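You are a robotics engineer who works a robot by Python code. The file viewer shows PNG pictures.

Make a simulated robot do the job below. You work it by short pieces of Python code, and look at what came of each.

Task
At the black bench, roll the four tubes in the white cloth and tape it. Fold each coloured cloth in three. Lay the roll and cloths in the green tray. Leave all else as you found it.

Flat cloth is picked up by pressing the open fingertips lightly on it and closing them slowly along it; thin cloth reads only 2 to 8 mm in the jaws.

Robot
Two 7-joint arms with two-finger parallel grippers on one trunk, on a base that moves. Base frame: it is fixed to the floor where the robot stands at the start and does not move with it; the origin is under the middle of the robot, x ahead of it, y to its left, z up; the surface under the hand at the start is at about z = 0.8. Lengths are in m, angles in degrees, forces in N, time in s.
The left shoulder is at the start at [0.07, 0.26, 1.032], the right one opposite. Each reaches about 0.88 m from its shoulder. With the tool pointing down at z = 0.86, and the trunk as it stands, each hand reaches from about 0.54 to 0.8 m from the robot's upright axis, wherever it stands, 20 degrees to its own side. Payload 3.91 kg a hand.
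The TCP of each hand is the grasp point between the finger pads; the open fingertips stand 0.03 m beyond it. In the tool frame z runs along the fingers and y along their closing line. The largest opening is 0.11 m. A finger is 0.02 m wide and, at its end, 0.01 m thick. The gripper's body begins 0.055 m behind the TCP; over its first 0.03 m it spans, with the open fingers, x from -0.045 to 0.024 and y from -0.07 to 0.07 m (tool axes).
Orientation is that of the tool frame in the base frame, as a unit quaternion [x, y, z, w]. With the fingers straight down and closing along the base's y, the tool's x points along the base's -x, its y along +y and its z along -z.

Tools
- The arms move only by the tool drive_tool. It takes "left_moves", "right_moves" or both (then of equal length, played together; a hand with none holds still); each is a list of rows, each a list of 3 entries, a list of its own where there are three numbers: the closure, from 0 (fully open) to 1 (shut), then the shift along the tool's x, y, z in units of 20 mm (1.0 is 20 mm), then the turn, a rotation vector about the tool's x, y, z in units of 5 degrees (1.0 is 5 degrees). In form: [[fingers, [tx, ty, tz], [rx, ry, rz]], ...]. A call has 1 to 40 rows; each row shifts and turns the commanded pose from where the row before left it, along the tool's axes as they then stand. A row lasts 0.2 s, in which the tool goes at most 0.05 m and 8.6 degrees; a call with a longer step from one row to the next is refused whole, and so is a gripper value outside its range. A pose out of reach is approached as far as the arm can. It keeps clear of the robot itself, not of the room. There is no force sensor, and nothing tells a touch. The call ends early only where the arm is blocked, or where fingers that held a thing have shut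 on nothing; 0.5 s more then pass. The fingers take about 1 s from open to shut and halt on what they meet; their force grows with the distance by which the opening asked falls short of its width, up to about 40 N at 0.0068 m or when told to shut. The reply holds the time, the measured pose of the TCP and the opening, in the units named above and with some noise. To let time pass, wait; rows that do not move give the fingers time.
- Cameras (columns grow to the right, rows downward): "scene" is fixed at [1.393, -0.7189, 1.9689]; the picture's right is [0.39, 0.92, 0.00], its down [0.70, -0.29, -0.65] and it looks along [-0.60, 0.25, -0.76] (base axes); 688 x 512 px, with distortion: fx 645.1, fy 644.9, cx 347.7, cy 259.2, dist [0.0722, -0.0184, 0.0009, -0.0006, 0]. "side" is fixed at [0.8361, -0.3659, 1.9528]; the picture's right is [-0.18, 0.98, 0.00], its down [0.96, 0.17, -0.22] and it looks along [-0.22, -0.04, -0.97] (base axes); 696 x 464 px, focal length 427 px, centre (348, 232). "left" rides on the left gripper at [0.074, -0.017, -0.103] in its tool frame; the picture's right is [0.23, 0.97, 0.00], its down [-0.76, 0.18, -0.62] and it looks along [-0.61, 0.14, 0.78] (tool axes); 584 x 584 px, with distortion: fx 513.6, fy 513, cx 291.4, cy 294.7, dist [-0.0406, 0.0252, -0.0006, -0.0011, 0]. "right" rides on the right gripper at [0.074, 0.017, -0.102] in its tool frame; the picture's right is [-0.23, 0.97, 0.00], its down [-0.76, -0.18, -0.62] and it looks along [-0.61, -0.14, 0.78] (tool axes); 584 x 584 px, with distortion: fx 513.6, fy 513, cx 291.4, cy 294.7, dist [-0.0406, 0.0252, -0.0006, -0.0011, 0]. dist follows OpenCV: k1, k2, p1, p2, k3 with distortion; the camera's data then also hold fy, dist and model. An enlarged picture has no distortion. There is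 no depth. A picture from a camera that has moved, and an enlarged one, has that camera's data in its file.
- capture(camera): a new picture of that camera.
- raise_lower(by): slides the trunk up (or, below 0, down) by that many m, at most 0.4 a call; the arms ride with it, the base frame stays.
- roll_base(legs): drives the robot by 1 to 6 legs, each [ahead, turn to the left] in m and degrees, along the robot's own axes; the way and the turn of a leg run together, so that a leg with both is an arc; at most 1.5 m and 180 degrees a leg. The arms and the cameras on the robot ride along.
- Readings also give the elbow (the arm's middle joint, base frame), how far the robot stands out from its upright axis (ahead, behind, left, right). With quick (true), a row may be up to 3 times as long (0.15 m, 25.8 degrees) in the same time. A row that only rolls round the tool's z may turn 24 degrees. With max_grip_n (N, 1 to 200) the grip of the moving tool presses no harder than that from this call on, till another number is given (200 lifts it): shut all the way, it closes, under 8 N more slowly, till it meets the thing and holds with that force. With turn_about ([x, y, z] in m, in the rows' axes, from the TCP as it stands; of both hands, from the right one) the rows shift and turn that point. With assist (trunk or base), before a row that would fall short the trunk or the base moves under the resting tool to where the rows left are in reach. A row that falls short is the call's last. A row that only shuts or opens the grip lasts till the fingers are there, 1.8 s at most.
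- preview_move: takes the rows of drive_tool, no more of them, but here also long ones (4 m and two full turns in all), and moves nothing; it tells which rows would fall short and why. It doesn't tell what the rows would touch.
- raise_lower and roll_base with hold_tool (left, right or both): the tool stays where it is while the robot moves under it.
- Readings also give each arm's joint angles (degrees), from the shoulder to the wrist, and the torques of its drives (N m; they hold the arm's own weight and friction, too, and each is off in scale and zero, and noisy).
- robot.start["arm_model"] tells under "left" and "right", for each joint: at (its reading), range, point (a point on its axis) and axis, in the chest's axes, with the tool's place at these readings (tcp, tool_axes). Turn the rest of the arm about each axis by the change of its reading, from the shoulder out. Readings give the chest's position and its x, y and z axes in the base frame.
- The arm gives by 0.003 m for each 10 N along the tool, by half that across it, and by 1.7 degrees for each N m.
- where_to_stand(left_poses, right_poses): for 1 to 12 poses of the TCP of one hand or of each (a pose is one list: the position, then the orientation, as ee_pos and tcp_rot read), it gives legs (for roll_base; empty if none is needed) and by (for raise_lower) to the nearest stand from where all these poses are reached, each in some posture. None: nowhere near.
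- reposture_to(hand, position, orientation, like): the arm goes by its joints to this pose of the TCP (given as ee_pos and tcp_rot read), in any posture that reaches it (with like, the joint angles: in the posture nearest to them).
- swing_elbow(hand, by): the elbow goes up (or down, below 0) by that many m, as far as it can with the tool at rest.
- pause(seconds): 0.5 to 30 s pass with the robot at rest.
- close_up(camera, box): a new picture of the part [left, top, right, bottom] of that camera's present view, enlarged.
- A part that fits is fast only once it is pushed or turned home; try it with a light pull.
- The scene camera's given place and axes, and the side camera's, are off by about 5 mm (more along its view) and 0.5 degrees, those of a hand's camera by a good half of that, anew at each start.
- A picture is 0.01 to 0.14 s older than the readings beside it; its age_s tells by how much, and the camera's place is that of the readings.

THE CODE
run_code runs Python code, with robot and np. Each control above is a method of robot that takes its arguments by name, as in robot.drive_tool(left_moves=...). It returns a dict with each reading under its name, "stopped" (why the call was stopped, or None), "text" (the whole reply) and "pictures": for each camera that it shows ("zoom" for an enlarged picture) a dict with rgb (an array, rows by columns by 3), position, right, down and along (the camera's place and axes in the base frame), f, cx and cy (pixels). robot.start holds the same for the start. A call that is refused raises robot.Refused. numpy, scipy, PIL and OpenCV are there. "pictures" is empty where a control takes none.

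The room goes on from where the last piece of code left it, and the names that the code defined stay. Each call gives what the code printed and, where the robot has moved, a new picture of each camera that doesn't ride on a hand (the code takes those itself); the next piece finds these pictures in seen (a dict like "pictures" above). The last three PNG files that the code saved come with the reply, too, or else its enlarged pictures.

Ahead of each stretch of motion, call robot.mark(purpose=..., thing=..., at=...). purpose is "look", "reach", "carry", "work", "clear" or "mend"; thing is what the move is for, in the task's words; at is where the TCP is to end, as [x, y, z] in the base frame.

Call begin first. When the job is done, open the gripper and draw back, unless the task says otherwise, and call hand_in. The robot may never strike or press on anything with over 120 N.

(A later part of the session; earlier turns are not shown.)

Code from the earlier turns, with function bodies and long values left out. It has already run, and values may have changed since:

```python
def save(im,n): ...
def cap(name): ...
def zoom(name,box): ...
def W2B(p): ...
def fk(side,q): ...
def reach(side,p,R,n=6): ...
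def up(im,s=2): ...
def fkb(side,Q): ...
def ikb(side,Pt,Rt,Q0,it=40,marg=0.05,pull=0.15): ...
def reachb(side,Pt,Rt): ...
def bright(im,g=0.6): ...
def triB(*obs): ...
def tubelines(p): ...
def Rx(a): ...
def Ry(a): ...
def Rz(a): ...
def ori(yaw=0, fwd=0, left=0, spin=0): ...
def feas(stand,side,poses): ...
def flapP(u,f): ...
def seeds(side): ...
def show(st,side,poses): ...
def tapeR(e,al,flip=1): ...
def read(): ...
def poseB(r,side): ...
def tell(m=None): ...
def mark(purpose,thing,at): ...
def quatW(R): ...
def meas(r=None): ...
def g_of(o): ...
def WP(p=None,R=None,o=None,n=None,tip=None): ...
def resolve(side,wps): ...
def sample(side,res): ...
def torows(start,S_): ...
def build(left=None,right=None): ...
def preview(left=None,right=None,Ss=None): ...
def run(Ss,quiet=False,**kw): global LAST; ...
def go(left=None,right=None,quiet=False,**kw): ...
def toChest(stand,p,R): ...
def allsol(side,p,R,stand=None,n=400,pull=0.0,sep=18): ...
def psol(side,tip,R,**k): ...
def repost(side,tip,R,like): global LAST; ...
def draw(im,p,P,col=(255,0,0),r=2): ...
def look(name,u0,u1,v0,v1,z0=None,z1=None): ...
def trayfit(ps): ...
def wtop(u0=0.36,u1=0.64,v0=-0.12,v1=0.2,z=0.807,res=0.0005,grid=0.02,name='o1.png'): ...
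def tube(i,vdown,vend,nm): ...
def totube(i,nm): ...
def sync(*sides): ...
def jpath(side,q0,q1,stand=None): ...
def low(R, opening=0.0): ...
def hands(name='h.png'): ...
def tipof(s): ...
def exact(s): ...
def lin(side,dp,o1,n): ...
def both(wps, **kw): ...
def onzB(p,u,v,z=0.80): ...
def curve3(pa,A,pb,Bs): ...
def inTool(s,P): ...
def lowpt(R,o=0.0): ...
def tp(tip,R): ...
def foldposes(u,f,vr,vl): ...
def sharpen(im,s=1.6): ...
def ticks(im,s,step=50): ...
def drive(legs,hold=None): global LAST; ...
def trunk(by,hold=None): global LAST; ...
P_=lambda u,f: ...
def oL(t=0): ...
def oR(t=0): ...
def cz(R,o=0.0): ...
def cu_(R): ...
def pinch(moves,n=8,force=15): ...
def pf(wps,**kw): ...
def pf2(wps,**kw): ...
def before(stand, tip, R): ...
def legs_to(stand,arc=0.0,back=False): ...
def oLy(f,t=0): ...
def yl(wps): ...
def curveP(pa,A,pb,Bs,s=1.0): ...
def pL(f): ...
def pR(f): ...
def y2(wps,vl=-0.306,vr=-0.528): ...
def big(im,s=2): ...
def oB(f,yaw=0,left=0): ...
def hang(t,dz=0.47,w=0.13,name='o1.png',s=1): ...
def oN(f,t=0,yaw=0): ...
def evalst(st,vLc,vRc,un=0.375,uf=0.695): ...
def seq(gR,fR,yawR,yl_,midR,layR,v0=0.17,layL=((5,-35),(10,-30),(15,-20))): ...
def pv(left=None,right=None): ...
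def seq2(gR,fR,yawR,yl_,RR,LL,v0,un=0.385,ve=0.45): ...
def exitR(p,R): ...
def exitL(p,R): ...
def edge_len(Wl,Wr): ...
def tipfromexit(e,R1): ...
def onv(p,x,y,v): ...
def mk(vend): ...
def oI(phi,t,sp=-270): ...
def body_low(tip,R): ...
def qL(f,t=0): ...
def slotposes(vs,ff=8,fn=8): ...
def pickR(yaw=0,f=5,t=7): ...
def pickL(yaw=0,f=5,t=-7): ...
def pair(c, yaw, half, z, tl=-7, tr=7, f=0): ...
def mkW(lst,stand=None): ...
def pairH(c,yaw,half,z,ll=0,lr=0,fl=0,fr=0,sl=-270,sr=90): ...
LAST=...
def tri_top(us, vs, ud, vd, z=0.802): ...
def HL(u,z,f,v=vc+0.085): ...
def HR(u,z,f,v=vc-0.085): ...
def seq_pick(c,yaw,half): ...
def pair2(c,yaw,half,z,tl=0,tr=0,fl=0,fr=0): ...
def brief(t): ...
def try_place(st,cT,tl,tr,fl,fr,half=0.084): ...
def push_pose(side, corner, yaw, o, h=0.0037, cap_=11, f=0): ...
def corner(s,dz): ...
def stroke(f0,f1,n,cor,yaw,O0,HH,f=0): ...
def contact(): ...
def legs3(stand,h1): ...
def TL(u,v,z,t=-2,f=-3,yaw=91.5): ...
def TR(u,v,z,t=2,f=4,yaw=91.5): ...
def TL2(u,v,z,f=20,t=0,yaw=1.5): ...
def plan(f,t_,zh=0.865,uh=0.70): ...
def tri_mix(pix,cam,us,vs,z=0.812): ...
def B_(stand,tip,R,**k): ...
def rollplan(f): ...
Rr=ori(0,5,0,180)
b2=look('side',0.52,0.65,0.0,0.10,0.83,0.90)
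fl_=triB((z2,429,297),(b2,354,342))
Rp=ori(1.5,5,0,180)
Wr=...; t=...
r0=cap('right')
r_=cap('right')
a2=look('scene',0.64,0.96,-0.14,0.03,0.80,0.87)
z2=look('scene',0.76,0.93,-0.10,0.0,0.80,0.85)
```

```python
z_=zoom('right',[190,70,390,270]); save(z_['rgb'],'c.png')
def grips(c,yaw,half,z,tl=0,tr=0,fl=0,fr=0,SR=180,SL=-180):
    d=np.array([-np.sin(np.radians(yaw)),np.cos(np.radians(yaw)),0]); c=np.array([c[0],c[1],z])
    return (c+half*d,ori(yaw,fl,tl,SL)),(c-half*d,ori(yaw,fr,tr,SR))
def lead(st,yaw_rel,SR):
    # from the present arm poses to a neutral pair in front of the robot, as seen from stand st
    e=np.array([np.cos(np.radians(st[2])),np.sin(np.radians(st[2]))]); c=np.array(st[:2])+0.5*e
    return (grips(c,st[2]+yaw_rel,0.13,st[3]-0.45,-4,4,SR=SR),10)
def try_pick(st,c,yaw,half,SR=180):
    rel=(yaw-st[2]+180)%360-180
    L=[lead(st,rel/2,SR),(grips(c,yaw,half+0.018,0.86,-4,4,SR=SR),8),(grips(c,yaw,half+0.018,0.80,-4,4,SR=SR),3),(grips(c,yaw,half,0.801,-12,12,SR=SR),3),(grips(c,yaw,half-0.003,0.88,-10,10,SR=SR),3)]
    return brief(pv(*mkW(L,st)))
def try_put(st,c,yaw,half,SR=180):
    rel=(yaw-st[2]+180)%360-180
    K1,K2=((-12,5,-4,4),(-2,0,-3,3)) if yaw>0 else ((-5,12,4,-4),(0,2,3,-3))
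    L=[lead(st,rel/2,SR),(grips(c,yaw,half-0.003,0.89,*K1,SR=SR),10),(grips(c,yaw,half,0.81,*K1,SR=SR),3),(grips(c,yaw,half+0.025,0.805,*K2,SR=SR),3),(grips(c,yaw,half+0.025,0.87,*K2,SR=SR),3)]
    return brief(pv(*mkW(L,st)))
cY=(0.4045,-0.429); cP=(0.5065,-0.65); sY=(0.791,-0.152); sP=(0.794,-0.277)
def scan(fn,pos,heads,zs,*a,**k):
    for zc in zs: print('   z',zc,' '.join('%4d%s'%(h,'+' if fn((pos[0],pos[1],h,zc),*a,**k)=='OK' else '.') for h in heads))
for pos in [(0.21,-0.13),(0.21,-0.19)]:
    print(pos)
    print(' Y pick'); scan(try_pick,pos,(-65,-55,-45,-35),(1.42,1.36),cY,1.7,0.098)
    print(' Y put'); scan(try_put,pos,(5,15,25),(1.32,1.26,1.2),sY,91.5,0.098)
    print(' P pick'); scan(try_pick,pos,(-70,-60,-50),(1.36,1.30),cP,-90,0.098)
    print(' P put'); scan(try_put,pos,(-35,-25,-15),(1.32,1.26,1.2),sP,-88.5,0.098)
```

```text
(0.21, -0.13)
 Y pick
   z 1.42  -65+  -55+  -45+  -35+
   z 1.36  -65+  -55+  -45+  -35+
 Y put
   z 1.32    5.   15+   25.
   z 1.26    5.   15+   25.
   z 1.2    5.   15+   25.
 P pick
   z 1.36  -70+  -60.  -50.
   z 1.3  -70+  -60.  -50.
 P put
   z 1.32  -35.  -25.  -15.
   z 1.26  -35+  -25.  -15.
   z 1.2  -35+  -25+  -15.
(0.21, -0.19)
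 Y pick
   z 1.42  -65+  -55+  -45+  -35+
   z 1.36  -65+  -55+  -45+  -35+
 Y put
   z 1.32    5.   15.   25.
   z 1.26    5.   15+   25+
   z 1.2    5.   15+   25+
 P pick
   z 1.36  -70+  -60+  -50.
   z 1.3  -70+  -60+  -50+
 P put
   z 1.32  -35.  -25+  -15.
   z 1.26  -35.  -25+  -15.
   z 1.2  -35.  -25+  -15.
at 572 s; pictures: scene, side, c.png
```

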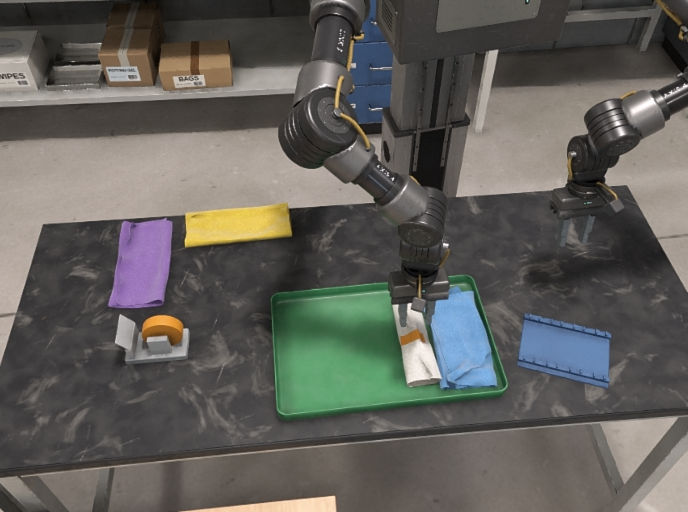

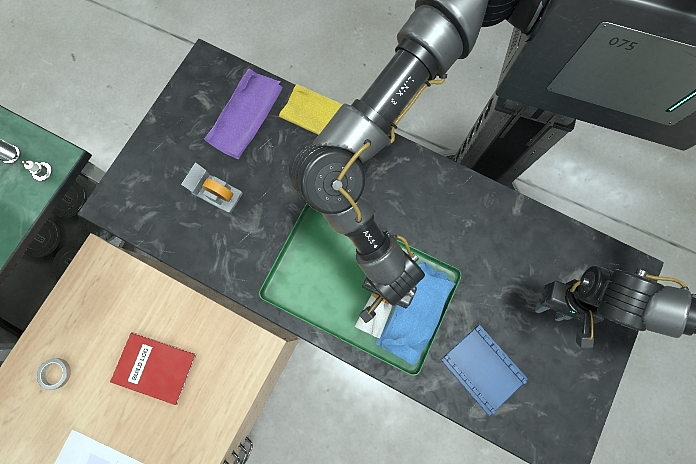

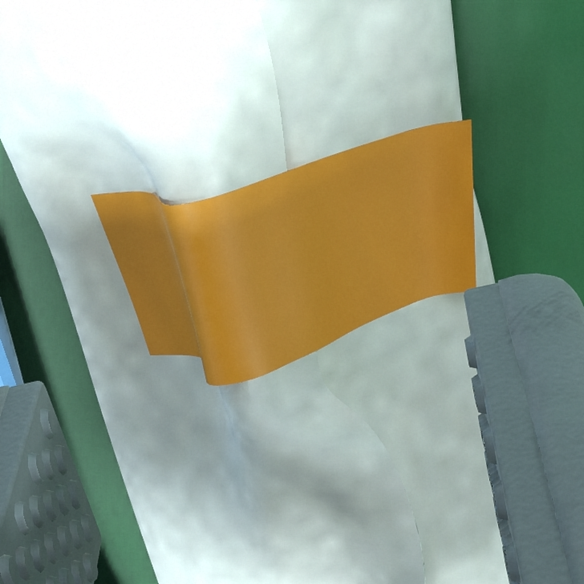

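```python
for pos in [(0.212,-0.185)]:
    print(' Y pick'); scan(try_pick,pos,(-65,-60,-55,-50,-45,-35),(1.36,1.32,1.28),cY,1.7,0.098)
    print(' Y put'); scan(try_put,pos,(10,14,18,22,26),(1.32,1.29,1.26),sY,91.5,0.098)
    print(' P pick'); scan(try_pick,pos,(-70,-65,-60,-55),(1.32,1.29,1.26),cP,-90,0.098)
    print(' P put'); scan(try_put,pos,(-32,-28,-24,-20),(1.32,1.29,1.26),sP,-88.5,0.098)
a,b=wtop(0.32,0.66,-0.74,-0.27,z=0.805,res=0.0005,name='o1.png')
a2=look('scene',0.33,0.48,-0.60,-0.28,0.80,0.82); save(a2['rgb'],'a.png')
```

```text
Y pick
   z 1.36  -65+  -60+  -55+  -50+  -45+  -35+
   z 1.32  -65.  -60+  -55+  -50+  -45+  -35+
   z 1.28  -65.  -60.  -55.  -50+  -45+  -35+
 Y put
   z 1.32   10.   14.   18.   22+   26.
   z 1.29   10.   14.   18+   22+   26.
   z 1.26   10.   14+   18+   22+   26.
 P pick
   z 1.32  -70+  -65+  -60+  -55+
   z 1.29  -70+  -65+  -60+  -55+
   z 1.26  -70+  -65+  -60+  -55+
 P put
   z 1.32  -32.  -28+  -24+  -20.
   z 1.29  -32.  -28+  -24+  -20.
   z 1.26  -32+  -28+  -24+  -20+
at 572 s; pictures: scene, side, o1.png, a.png
```

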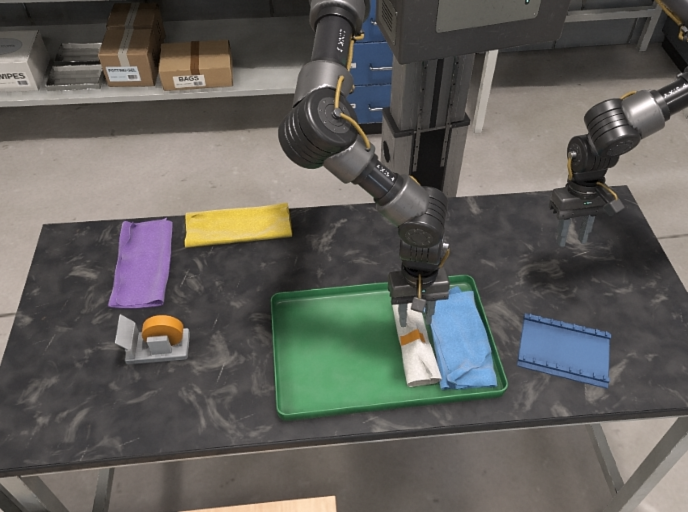

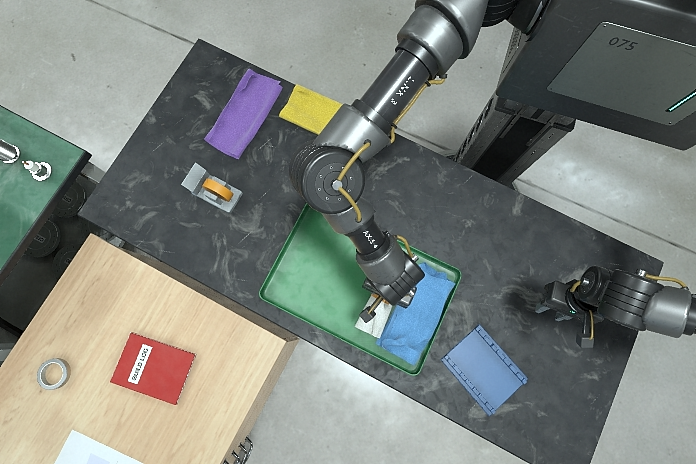

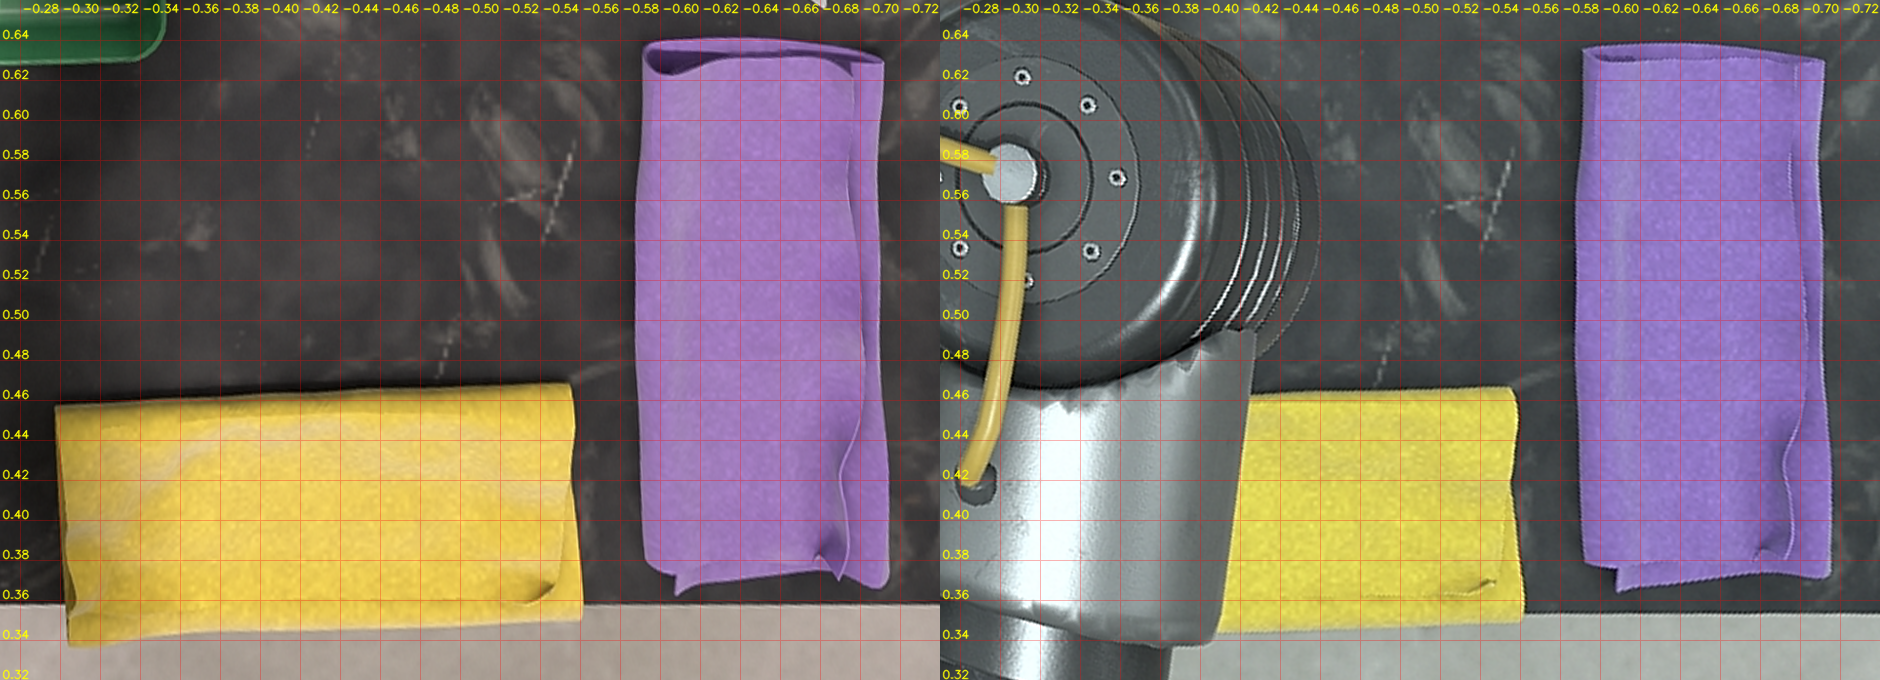

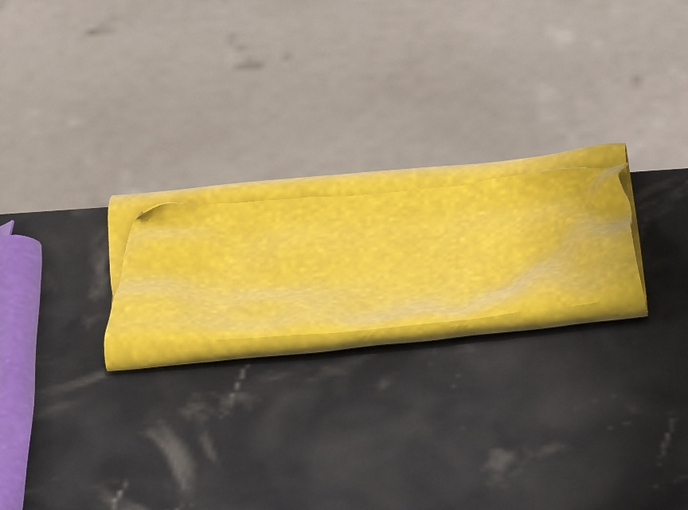

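```python
stY=(0.218,-0.185,-42,1.275); cY=(0.4035,-0.4293); yY=2.0
hovY=grips(cY,yY,0.116,0.86,-4,4)
Wl,Wr=mkW([lead(stY,18,180),(hovY,10)],stY)
Wl[0]['o']=0.038; Wr[0]['o']=0.038
Wr=[WP(tip=[0.78,-0.04,0.93],n=3)]+Wr; Wl=[WP(n=3)]+Wl
X=mkW([(grips(cY,yY,0.116,0.80,-4,4),3),(grips(cY,yY,0.098,0.801,-12,12),3),(grips(cY,yY,0.095,0.89,-10,10),3)],stY)
t=pv(Wl+X[0],Wr+X[1]); print(brief(t))
def legs_from(s0,stand,h1):
    d=np.array(stand[:2])-np.array(s0[:2]); e=lambda a:np.array([np.cos(np.radians(a)),np.sin(np.radians(a))])
    L1,c=np.linalg.solve(np.stack([e(h1),e((h1+stand[2])/2)],1),d); h=np.radians(stand[2]-h1)/2
    return [[0,h1-s0[2]],[L1,0],[c*(h/np.sin(h) if abs(h)>1e-6 else 1),stand[2]-h1]]
s0=meas()['stand']; hm=np.radians(s0[2]-22.5); ch=0.09*np.sin(np.radians(22.5))/np.radians(22.5)
s1=(s0[0]-ch*np.cos(hm),s0[1]-ch*np.sin(hm),s0[2]-45)
L=[[-0.09,-45]]+legs_from(s1,stY,-88); print(np.round(s1,3),np.round(L,3))
if 'every row' in t:
    mark('reach','yellow cloth',[cY[0],cY[1],0.89])
    go(Wl,Wr,max_grip_n=15)
    drive(L); m=tell()
```

```text
OK
[  0.165   0.123 -35.722] [[ -0.09  -45.   ]
 [  0.    -52.278]
 [  0.209   0.   ]
 [  0.112  46.   ]]
left tip [0.4637 0.1629 1.0007] err mm [-0.2 -0.8  0.7] deg 0.2 open 0.0365 q [  86.  -19. -121.  136.  -72.  -28.  106.] tq [18.1 -1.2  1.8  3.4 -0.3  0.1 -0.4]
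right tip [0.6487 0.025  0.9999] err mm [-1.  -0.1 -0.1] deg 0.4 open 0.0376 q [  91.   19. -121.  121.  -59.  -12.  -37.] tq [18.9  0.8  6.9  0.7  0.1 -0.   0. ]
left tcp [ 0.3979 -0.3108  1.0304] tip [ 0.3979 -0.3129  1.0005] z [ 0.   -0.07 -1.  ] y [ 0.04 -1.    0.07] open 0.0365 q [  86.  -19. -121.  136.  -72.  -28.  106.]
right tcp [ 0.4075 -0.5469  1.0299] tip [ 0.4075 -0.5449  1.    ] z [ 0.    0.07 -1.  ] y [ 0.05 -1.   -0.07] open 0.0376 q [  91.   19. -121.  121.  -59.  -12.  -37.]
stand [  0.216  -0.186 -41.678   1.414] t 585.0
at 585 s; pictures: scene, side
```

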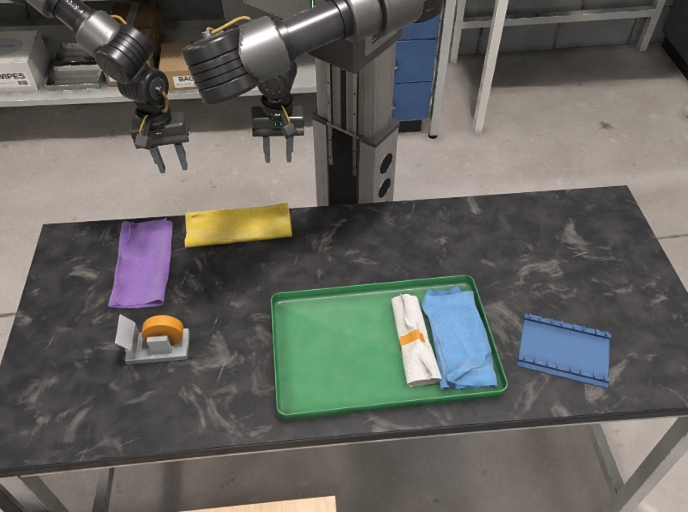

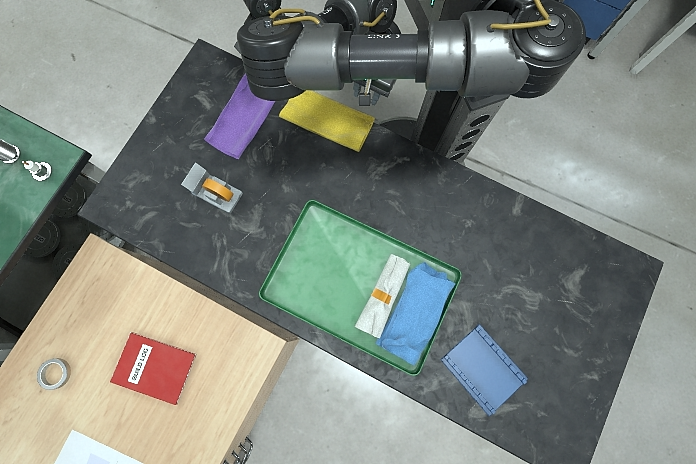

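```python
a,b=wtop(0.62,0.96,-0.37,0.14,z=0.81,res=0.0006,name='o1.png'); print(trayfit([look('side',0.6,1.0,-0.4,0.16)]))
print('elbows',W2B(LAST['left_elbow']),W2B(LAST['right_elbow']))
mark('reach','yellow cloth',[cY[0],cY[1],0.89])
trunk(-0.139); tell(); print('elbows',W2B(LAST['left_elbow']),W2B(LAST['right_elbow']))
l_,r_=hands('h0.png')
```

```text
((0.791, -0.1181), (304, 465), 88.46)
elbows [ 0.6044 -0.3794  1.373 ] [ 0.3057 -0.7436  1.406 ]
left tcp [ 0.3995 -0.3107  0.8916] tip [ 0.3994 -0.3129  0.8617] z [-0.   -0.07 -1.  ] y [ 0.04 -1.    0.07] open 0.0365 q [  86.  -19. -121.  136.  -72.  -28.  106.]
right tcp [ 0.4087 -0.5466  0.8915] tip [ 0.4087 -0.5445  0.8616] z [-0.    0.07 -1.  ] y [ 0.05 -1.   -0.07] open 0.0376 q [  91.   19. -121.  121.  -59.  -12.  -37.]
stand [  0.218  -0.186 -41.624   1.275] t 587.4
elbows [ 0.6044 -0.3794  1.235 ] [ 0.3057 -0.7436  1.268 ]
at 587 s; pictures: scene, side, o1.png, h0.png
```

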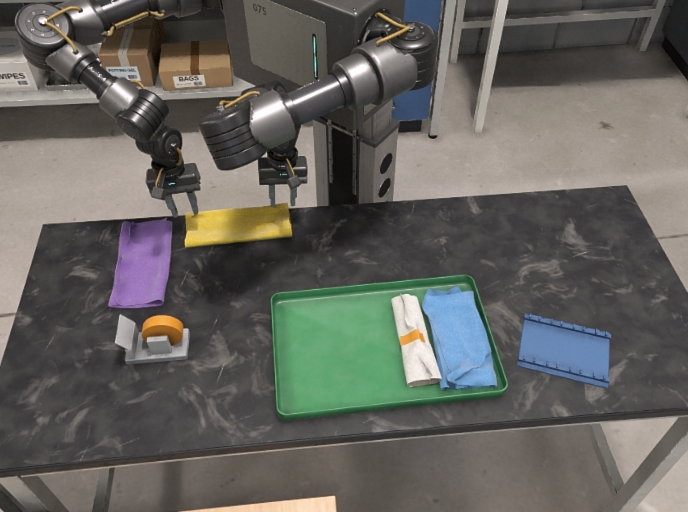

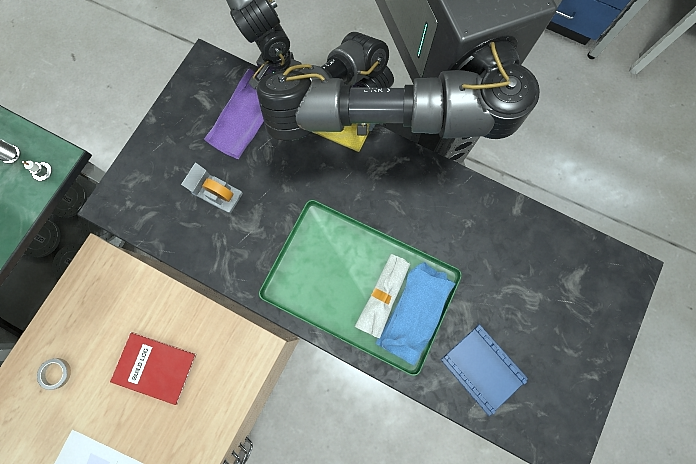

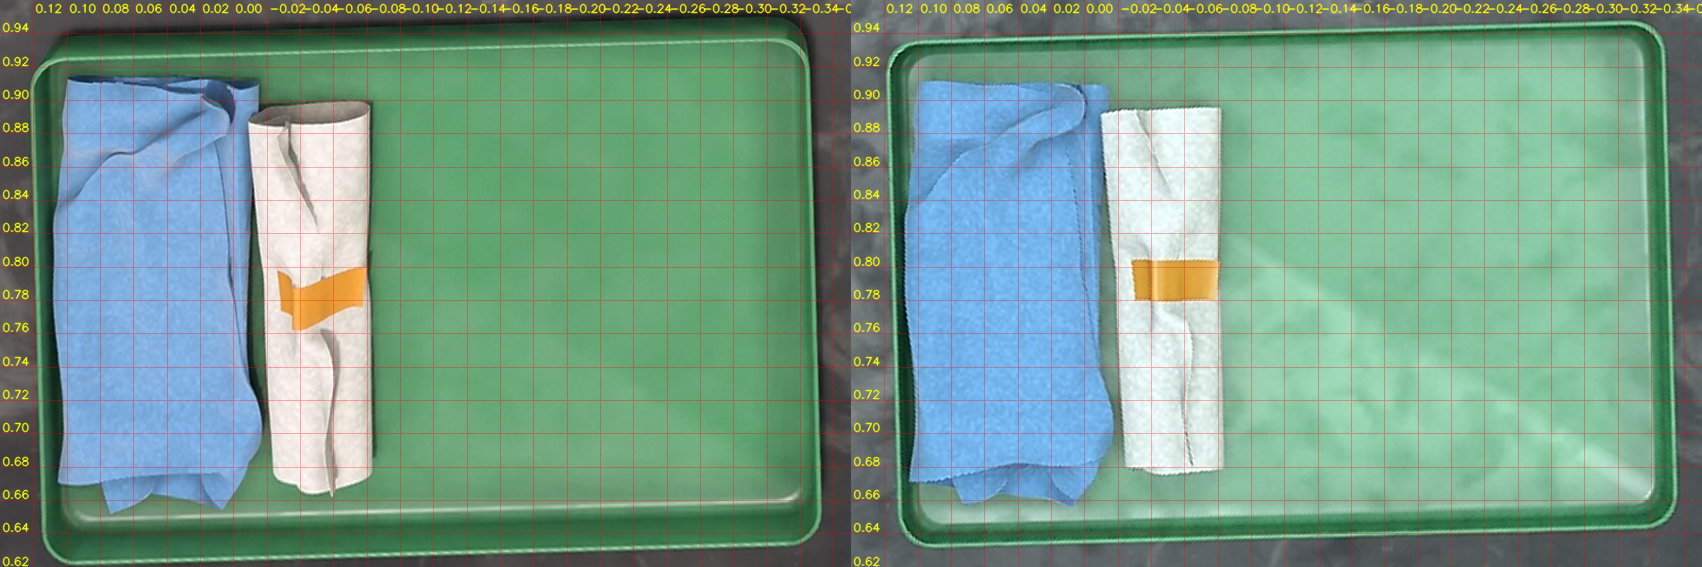

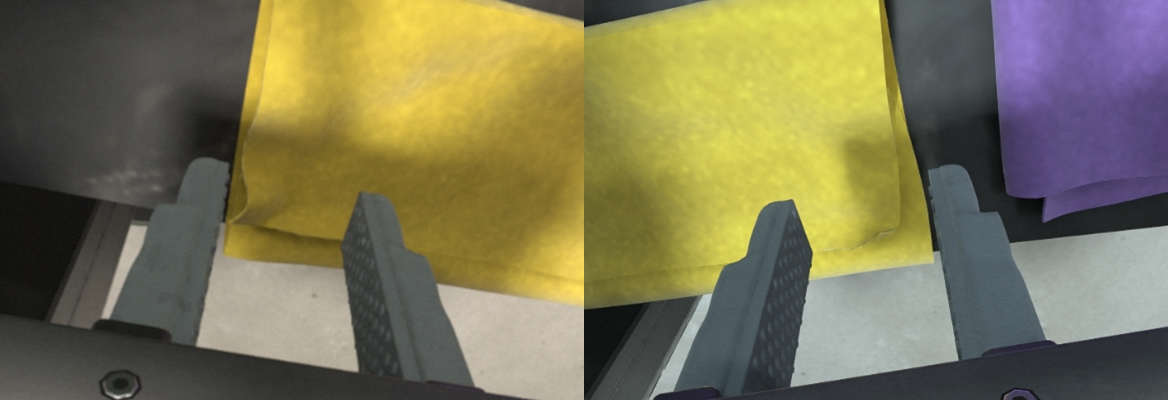

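```python
for p_ in [(256,20),(245,85),(236,140),(226,255)]: print('L outer',onzB(l_,*p_,0.803))
for p_ in [(268,20),(262,85),(246,140)]: print('L top',onzB(l_,*p_,0.808))
for p_ in [(884-584,10),(893-584,70),(905-584,115),(920-584,180),(933-584,262)]: print('R outer',onzB(r_,*p_,0.803))
for p_ in [(880-584,10),(887-584,70),(895-584,130),(900-584,200)]: print('R top',onzB(r_,*p_,0.808))
print('near fold',onzB(l_,300,264,0.803),onzB(r_,250,272,0.803))
```

```text
L outer [ 0.4346 -0.2981  0.803 ]
L outer [ 0.4128 -0.299   0.803 ]
L outer [ 0.3917 -0.3001  0.803 ]
L outer [ 0.3377 -0.3065  0.803 ]
L top [ 0.4366 -0.3015  0.808 ]
L top [ 0.4158 -0.3045  0.808 ]
L top [ 0.3947 -0.3033  0.808 ]
R outer [ 0.4508 -0.5558  0.803 ]
R outer [ 0.4315 -0.5557  0.803 ]
R outer [ 0.4149 -0.5576  0.803 ]
R outer [ 0.3878 -0.5597  0.803 ]
R outer [ 0.3467 -0.5604  0.803 ]
R top [ 0.4519 -0.555   0.808 ]
R top [ 0.4331 -0.5541  0.808 ]
R top [ 0.4117 -0.5535  0.808 ]
R top [ 0.3826 -0.5509  0.808 ]
near fold [ 0.3401 -0.3406  0.803 ] [ 0.3471 -0.5143  0.803 ]
at 587 s; pictures: none, as the robot has not moved
```

```python
def push_pose(side,corner,yaw,o,h=0.0037,cap_=12,f=0):
    oo=max(o,0.005); th=min(np.degrees(np.arcsin(h/(oo+0.01))),cap_)
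    R=ori(yaw,f,-th,-180) if side=='left' else ori(yaw,f,th,180)
    yin=R[:,1] if side=='left' else -R[:,1]
    return np.array(corner)-oo/2*yin,R
def contact():
    m=meas(); out={}
    for s in ('left','right'):
        p,R,o=m[s]; tp_=p+0.03*R[:,2]; y=R[:,1]*(1 if s=='left' else -1)
        out[s]=(tp_-(o/2+0.01)*y,tp_+o/2*y); print(s,'tilt',np.degrees(np.arcsin(y[2])).round(2),'outer low',out[s][0].round(4),'inner',out[s][1].round(4),'o',o)
    return out
O0={'left':0.038,'right':0.038}; CI={'left':(0.3995,-0.3345),'right':(0.4075,-0.5232)}; HH={'left':0.0037,'right':0.0037}; ZB={'left':0.7995,'right':0.7992}
W={}
for s in CI:
    t1,R=push_pose(s,[*CI[s],ZB[s]+HH[s]+0.014],yY,O0[s],HH[s]); t2,_=push_pose(s,[*CI[s],ZB[s]+HH[s]-0.002],yY,O0[s],HH[s])
    W[s]=[WP(tip=t1,R=R,o=O0[s],n=4),WP(tip=t2,n=3)]
ext={s:[WP(tip=push_pose(s,[*CI[s],0.801],yY,0)[0],R=push_pose(s,[*CI[s],0.801],yY,0)[1],o=0,n=8)] for s in W}
t=pv(W['left']+ext['left'],W['right']+ext['right']); print(brief(t))
if 'every row' in t:
    mark('reach','yellow cloth',[cY[0],cY[1],0.832])
    go(W['left'],W['right']); contact()
    hands('h0.png')
```

```text
OK
left tip [ 0.3989 -0.3156  0.8023] err mm [0.  0.1 2.6] deg 0.3 open 0.0361 q [  77.  -17. -128.  126.  -70.  -34.   95.] tq [15.2 -2.9  0.3  3.9  0.3  0.4 -0.4]
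right tip [ 0.4085 -0.5426  0.8015] err mm [ 0.2 -0.3  2.1] deg 0.4 open 0.0376 q [  83.   18. -123.  114.  -56.  -17.  -43.] tq [15.4  0.9  4.8 -0.1  0.2  0.1 -0. ]
left tilt 4.6 outer low [ 0.3981 -0.2876  0.8   ] inner [ 0.3995 -0.3335  0.8037] o 0.0361
right tilt 4.08 outer low [ 0.4096 -0.5713  0.7994] inner [ 0.4078 -0.5239  0.8028] o 0.0376
at 589 s; pictures: scene, side, h0.png
```

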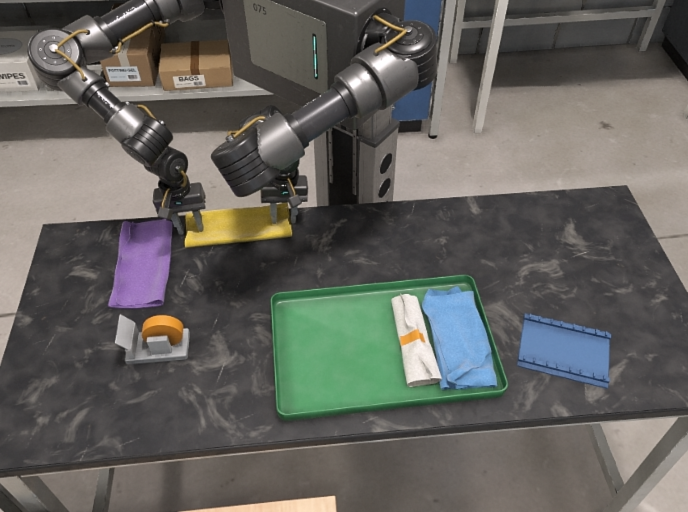

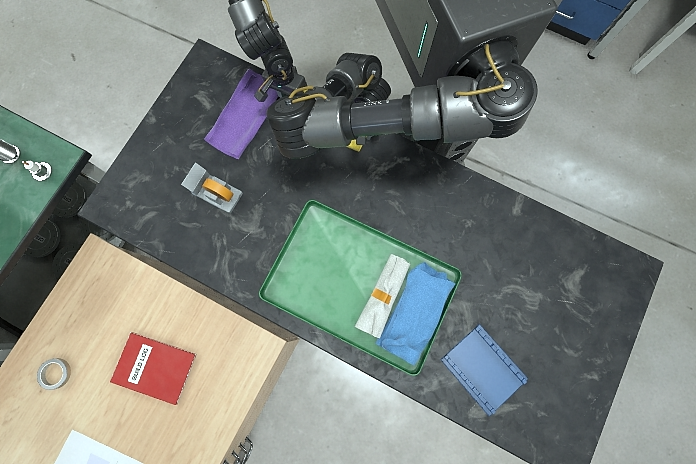

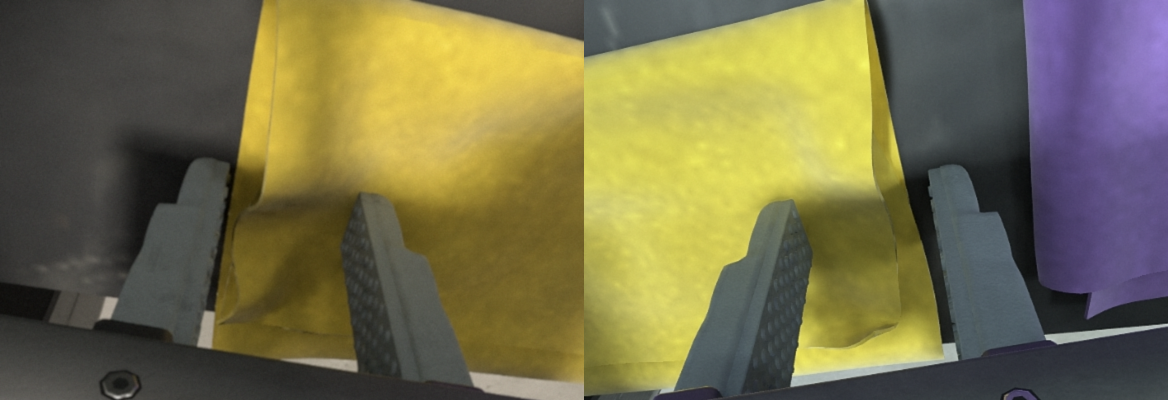

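```python
HH={'left':0.0041,'right':0.0040}; ZB={'left':0.7997,'right':0.7992}
cor={s:[*CI[s],ZB[s]+HH[s]-0.0022] for s in HH}; O0={'left':0.0365,'right':0.0376}
cor['left'][1]=-0.3337; cor['right'][1]=-0.5236
mark('reach','yellow cloth',[cY[0],cY[1],0.832])
run(stroke(1,0.55,5,cor,yY,O0,HH),max_grip_n=12); contact()
hands('h0.png')
```

```text
STOPPED clock: 591.8
left_ee_pos: [0.2856, -0.424, 0.8325]
left_tcp_rot: [0.989, -0.135, -0.009, 0.064]
left_opening: 0.0213
left_joint angles: [76.8, -17.1, -128.3, 127.0, -70.0, -37.8, 96.7]
left_joint torques: [16.43, -3.26, 1.72, 4.29, -0.23, -0.15, -0.3]
left_elbow: [0.472, -0.531, 1.175]
right_ee_pos: [0.229, -0.6379, 0.8315]
right_tcp_rot: [0.989, -0.133, 0.007, -0.058]
right_opening: 0.0201
right_joint angles: [82.9, 19.3, -122.4, 113.4, -54.8, -14.7, -44.4]
right_joint torques: [17.66, 1.6, 6.93, 1.09, 0.22, 0.29, -0.06]
right_elbow: [0.065, -0.798, 1.214]
left joints allow a turn about the tool's z of: [270.0, -70.0]
right joints allow a turn about the tool's z of: [220.0, -130.0]
trunk travel left (down, up): [-0.786, 0.154]
robot x, y, heading: [0.1492, -0.2447, -59.4]
stands out: [0.5, 0.28, 0.33, 0.43]
chest position: [0.153, -0.2434, 1.275]
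chest axes: [[0.5141, -0.8577, -0.0005], [0.8577, 0.5141, 0.0], [0.0002, -0.0004, 1.0]]
stopped in row 6 (left hand): the held thing left the tool; the commanded pose is now the measured one
left tilt 7.41 outer low [ 0.3989 -0.3024  0.8001] inner [ 0.3999 -0.3334  0.8041] o 0.0213
right tilt 6.7 outer low [ 0.4101 -0.5565  0.7994] inner [ 0.409  -0.5266  0.8029] o 0.0201
at 592 s; pictures: scene, side, h0.png
```

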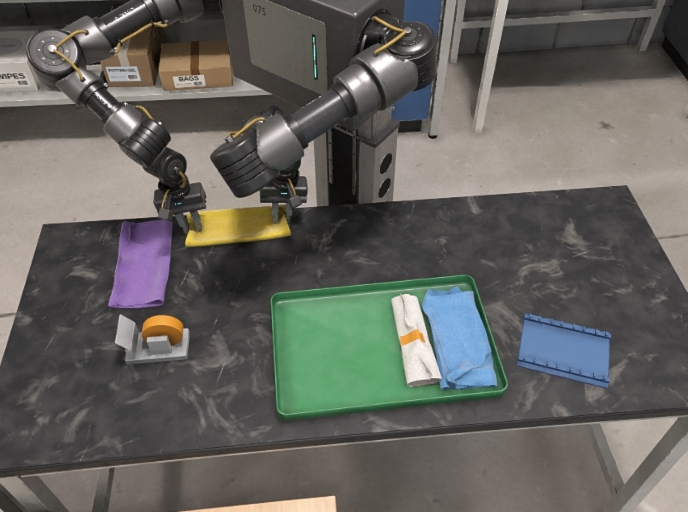

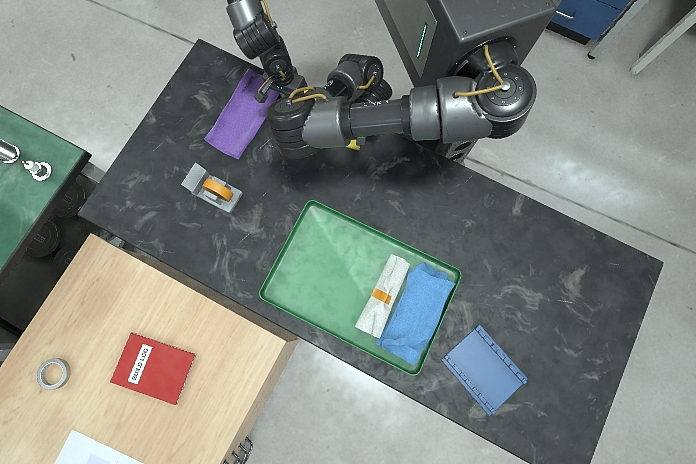

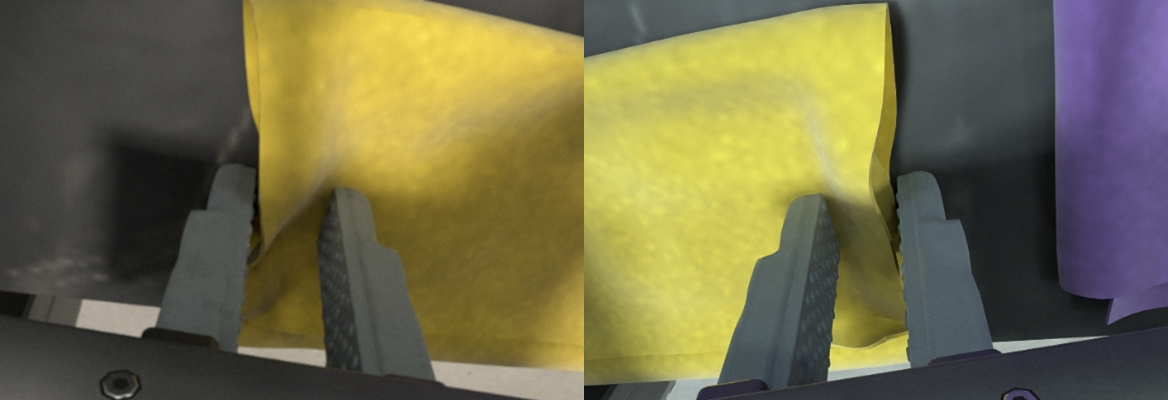

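```python
cor={'left':[0.3997,-0.3336,ZB['left']+HH['left']-0.0022],'right':[0.4085,-0.5258,ZB['right']+HH['right']-0.0022]}
O1={'left':0.0213,'right':0.0201}
Ss=stroke(1,0.0,6,cor,yY,O1,HH)
for s in Ss: Ss[s]=Ss[s]+[Ss[s][-1]]*2
ok=run(Ss,max_grip_n=15); contact()
hands('h0.png')
a=look('scene',0.33,0.48,-0.60,-0.28,0.80,0.86); save(a['rgb'],'a.png')
```

```text
left tip [ 0.3995 -0.3312  0.8043] err mm [-0.1  0.2  3.2] deg 0.5 open 0.0049 q [  76.  -18. -130.  128.  -71.  -44.  100.] tq [14.9 -2.3 -0.3  3.8 -0.1  0.8 -0.3]
right tip [ 0.4082 -0.5273  0.8019] err mm [-0.4  0.7  1.4] deg 0.6 open 0.0034 q [  82.   22. -121.  112.  -52.  -10.  -49.] tq [16.4  1.7  5.5  0.9  0.2  0.1 -0. ]
left tilt 12.51 outer low [ 0.3991 -0.3191  0.8016] inner [ 0.3996 -0.3336  0.8048] o 0.0049
right tilt 12.53 outer low [ 0.4086 -0.5387  0.7994] inner [ 0.4082 -0.5256  0.8023] o 0.0034
at 595 s; pictures: scene, side, h0.png, a.png
```

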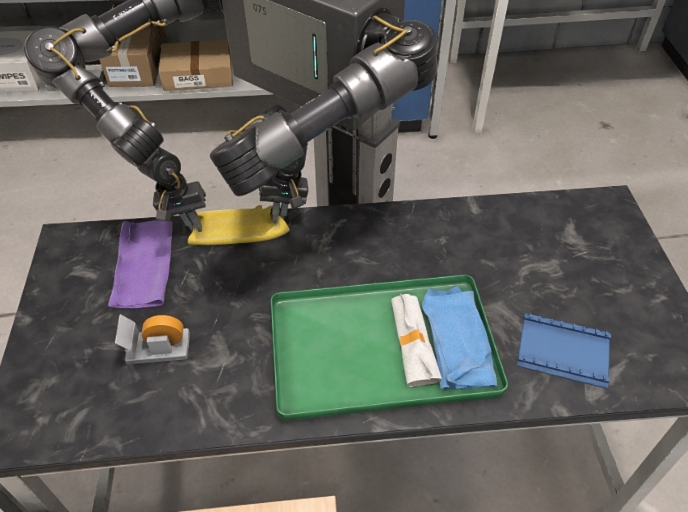

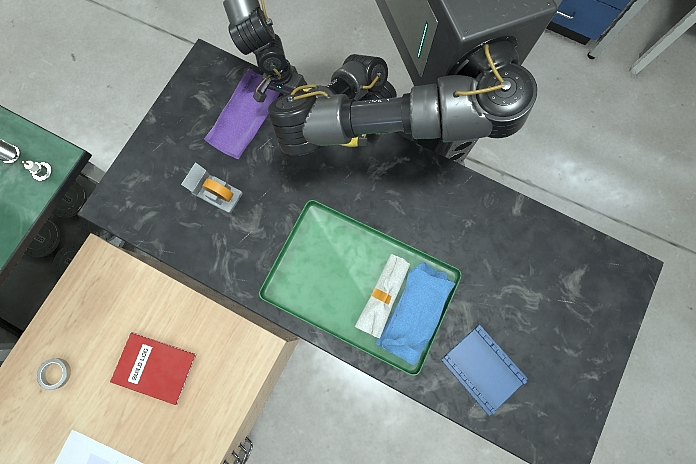

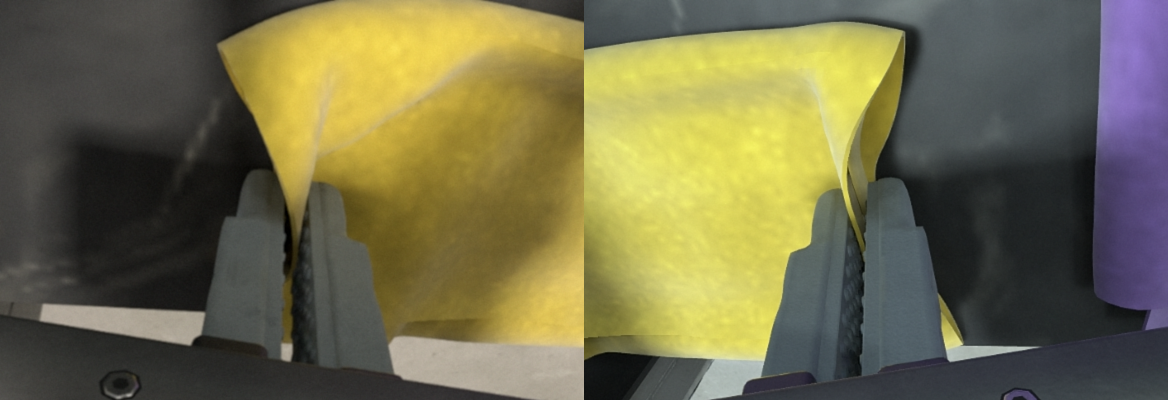

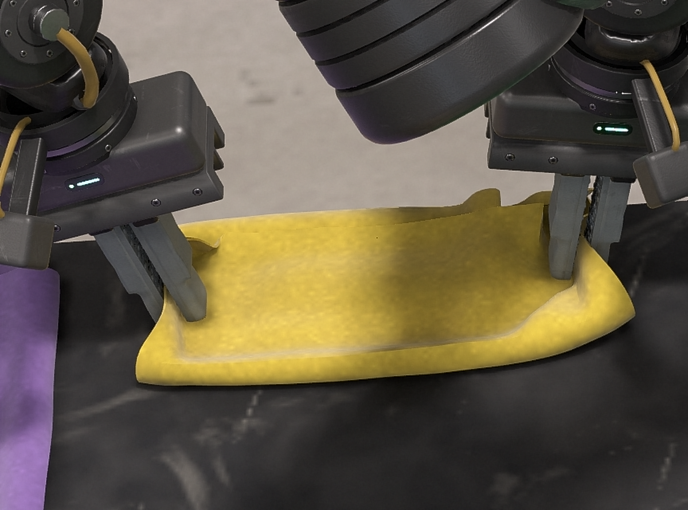

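```python
cG=(0.404,-0.429); yY=2.5
Wl,Wr=mkW([(grips((0.41,-0.429),yY,0.094,0.86,-11,11),6)]); t=pv(Wl,Wr); print(brief(t))
if 'every row' in t:
    mark('carry','yellow cloth',[0.791,-0.147,0.84])
    go(Wl,Wr)
    hands('h0.png')
    a=look('scene',0.33,0.48,-0.60,-0.28,0.80,0.88); save(a['rgb'],'a.png')
```

```text
OK
left tip [ 0.4065 -0.3345  0.86  ] err mm [ 0.5  0.6 -0. ] deg 0.2 open 0.0030 q [  85.  -19. -123.  136.  -74.  -36.  108.] tq [17.  -1.8  1.4  3.6 -0.4 -0.2 -0.3]
right tip [ 0.4145 -0.523   0.8598] err mm [ 0.4 -0.  -0.2] deg 0.1 open 0.0034 q [  88.   21. -118.  119.  -57.   -7.  -41.] tq [18.8  0.9  7.   0.6  0.4  0.2 -0. ]
at 596 s; pictures: scene, side, h0.png, a.png
```

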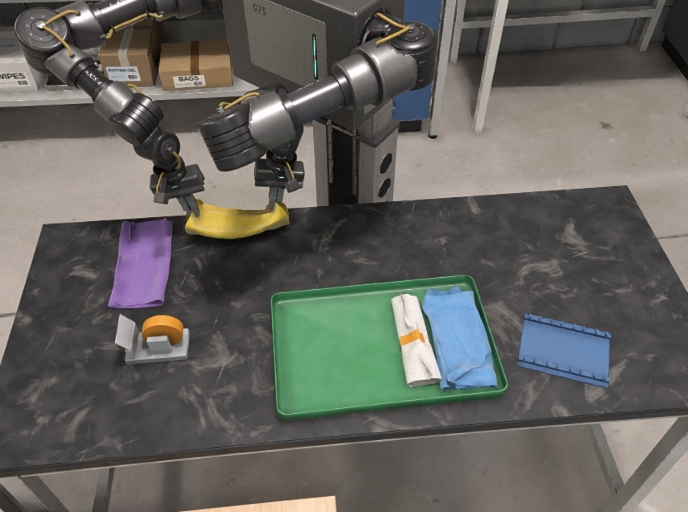

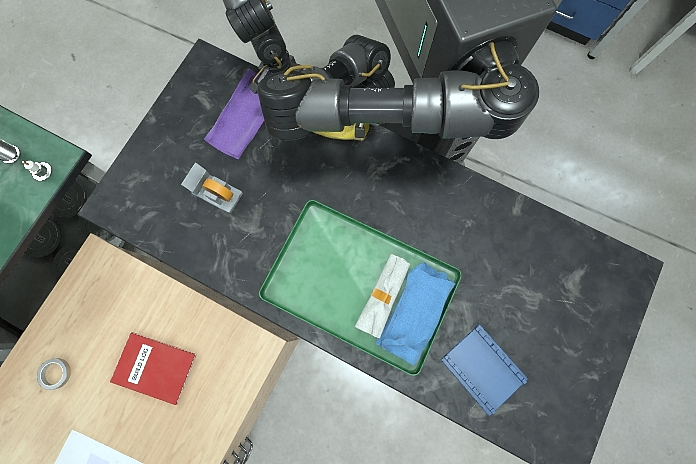

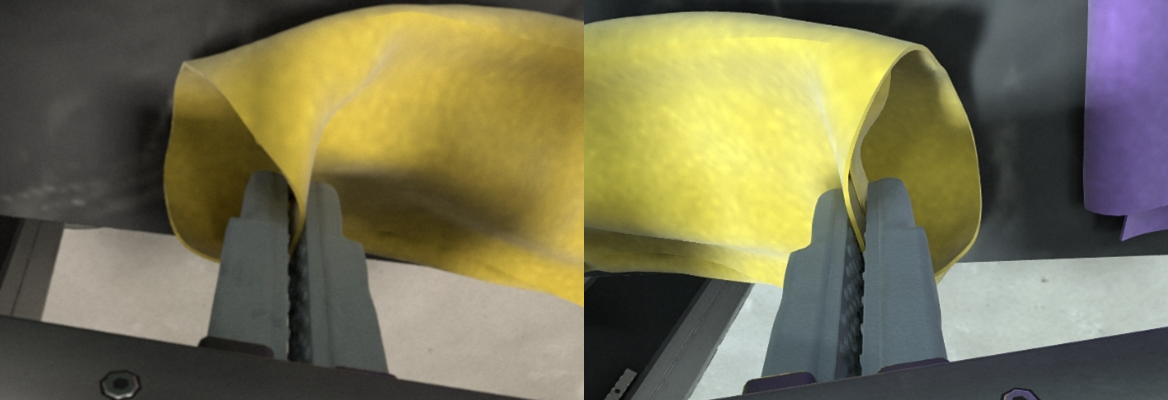

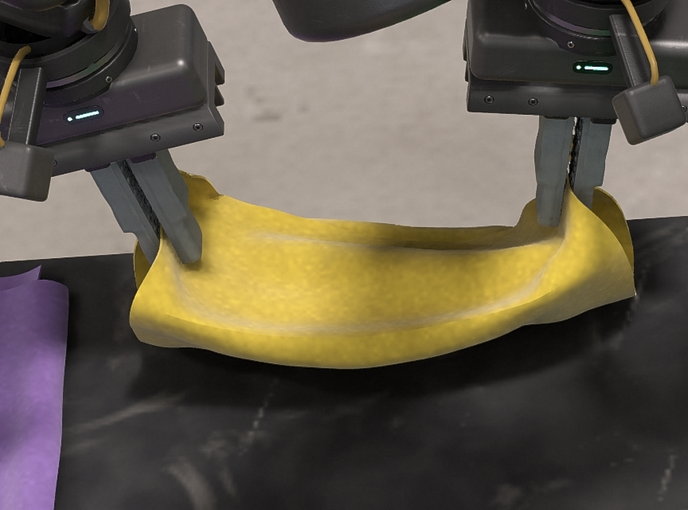

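```python
Wl,Wr=mkW([(grips((0.43,-0.43),yY+2,0.088,0.905,-12,12),6)]); t=pv(Wl,Wr); print(brief(t))
if 'every row' in t:
    go(Wl,Wr)
    l_,r_=hands('h0.png')
    a=look('scene',0.35,0.51,-0.60,-0.28,0.80,0.92); save(a['rgb'],'a.png')
```

```text
OK
left tip [ 0.4231 -0.3417  0.9044] err mm [ 0.   0.6 -0.6] deg 0.2 open 0.0030 q [  93.  -17. -117.  141.  -74.  -31.  112.] tq [18.6  0.4  1.4  3.4 -0.5 -0.1 -0.2]
right tip [ 0.4369 -0.5185  0.9049] err mm [-0.1 -0.9 -0.1] deg 0.2 open 0.0034 q [  94.   20. -115.  119.  -58.    0.  -40.] tq [19.   1.8  7.6 -0.2  0.4  0.3 -0. ]
at 598 s; pictures: scene, side, h0.png, a.png
```

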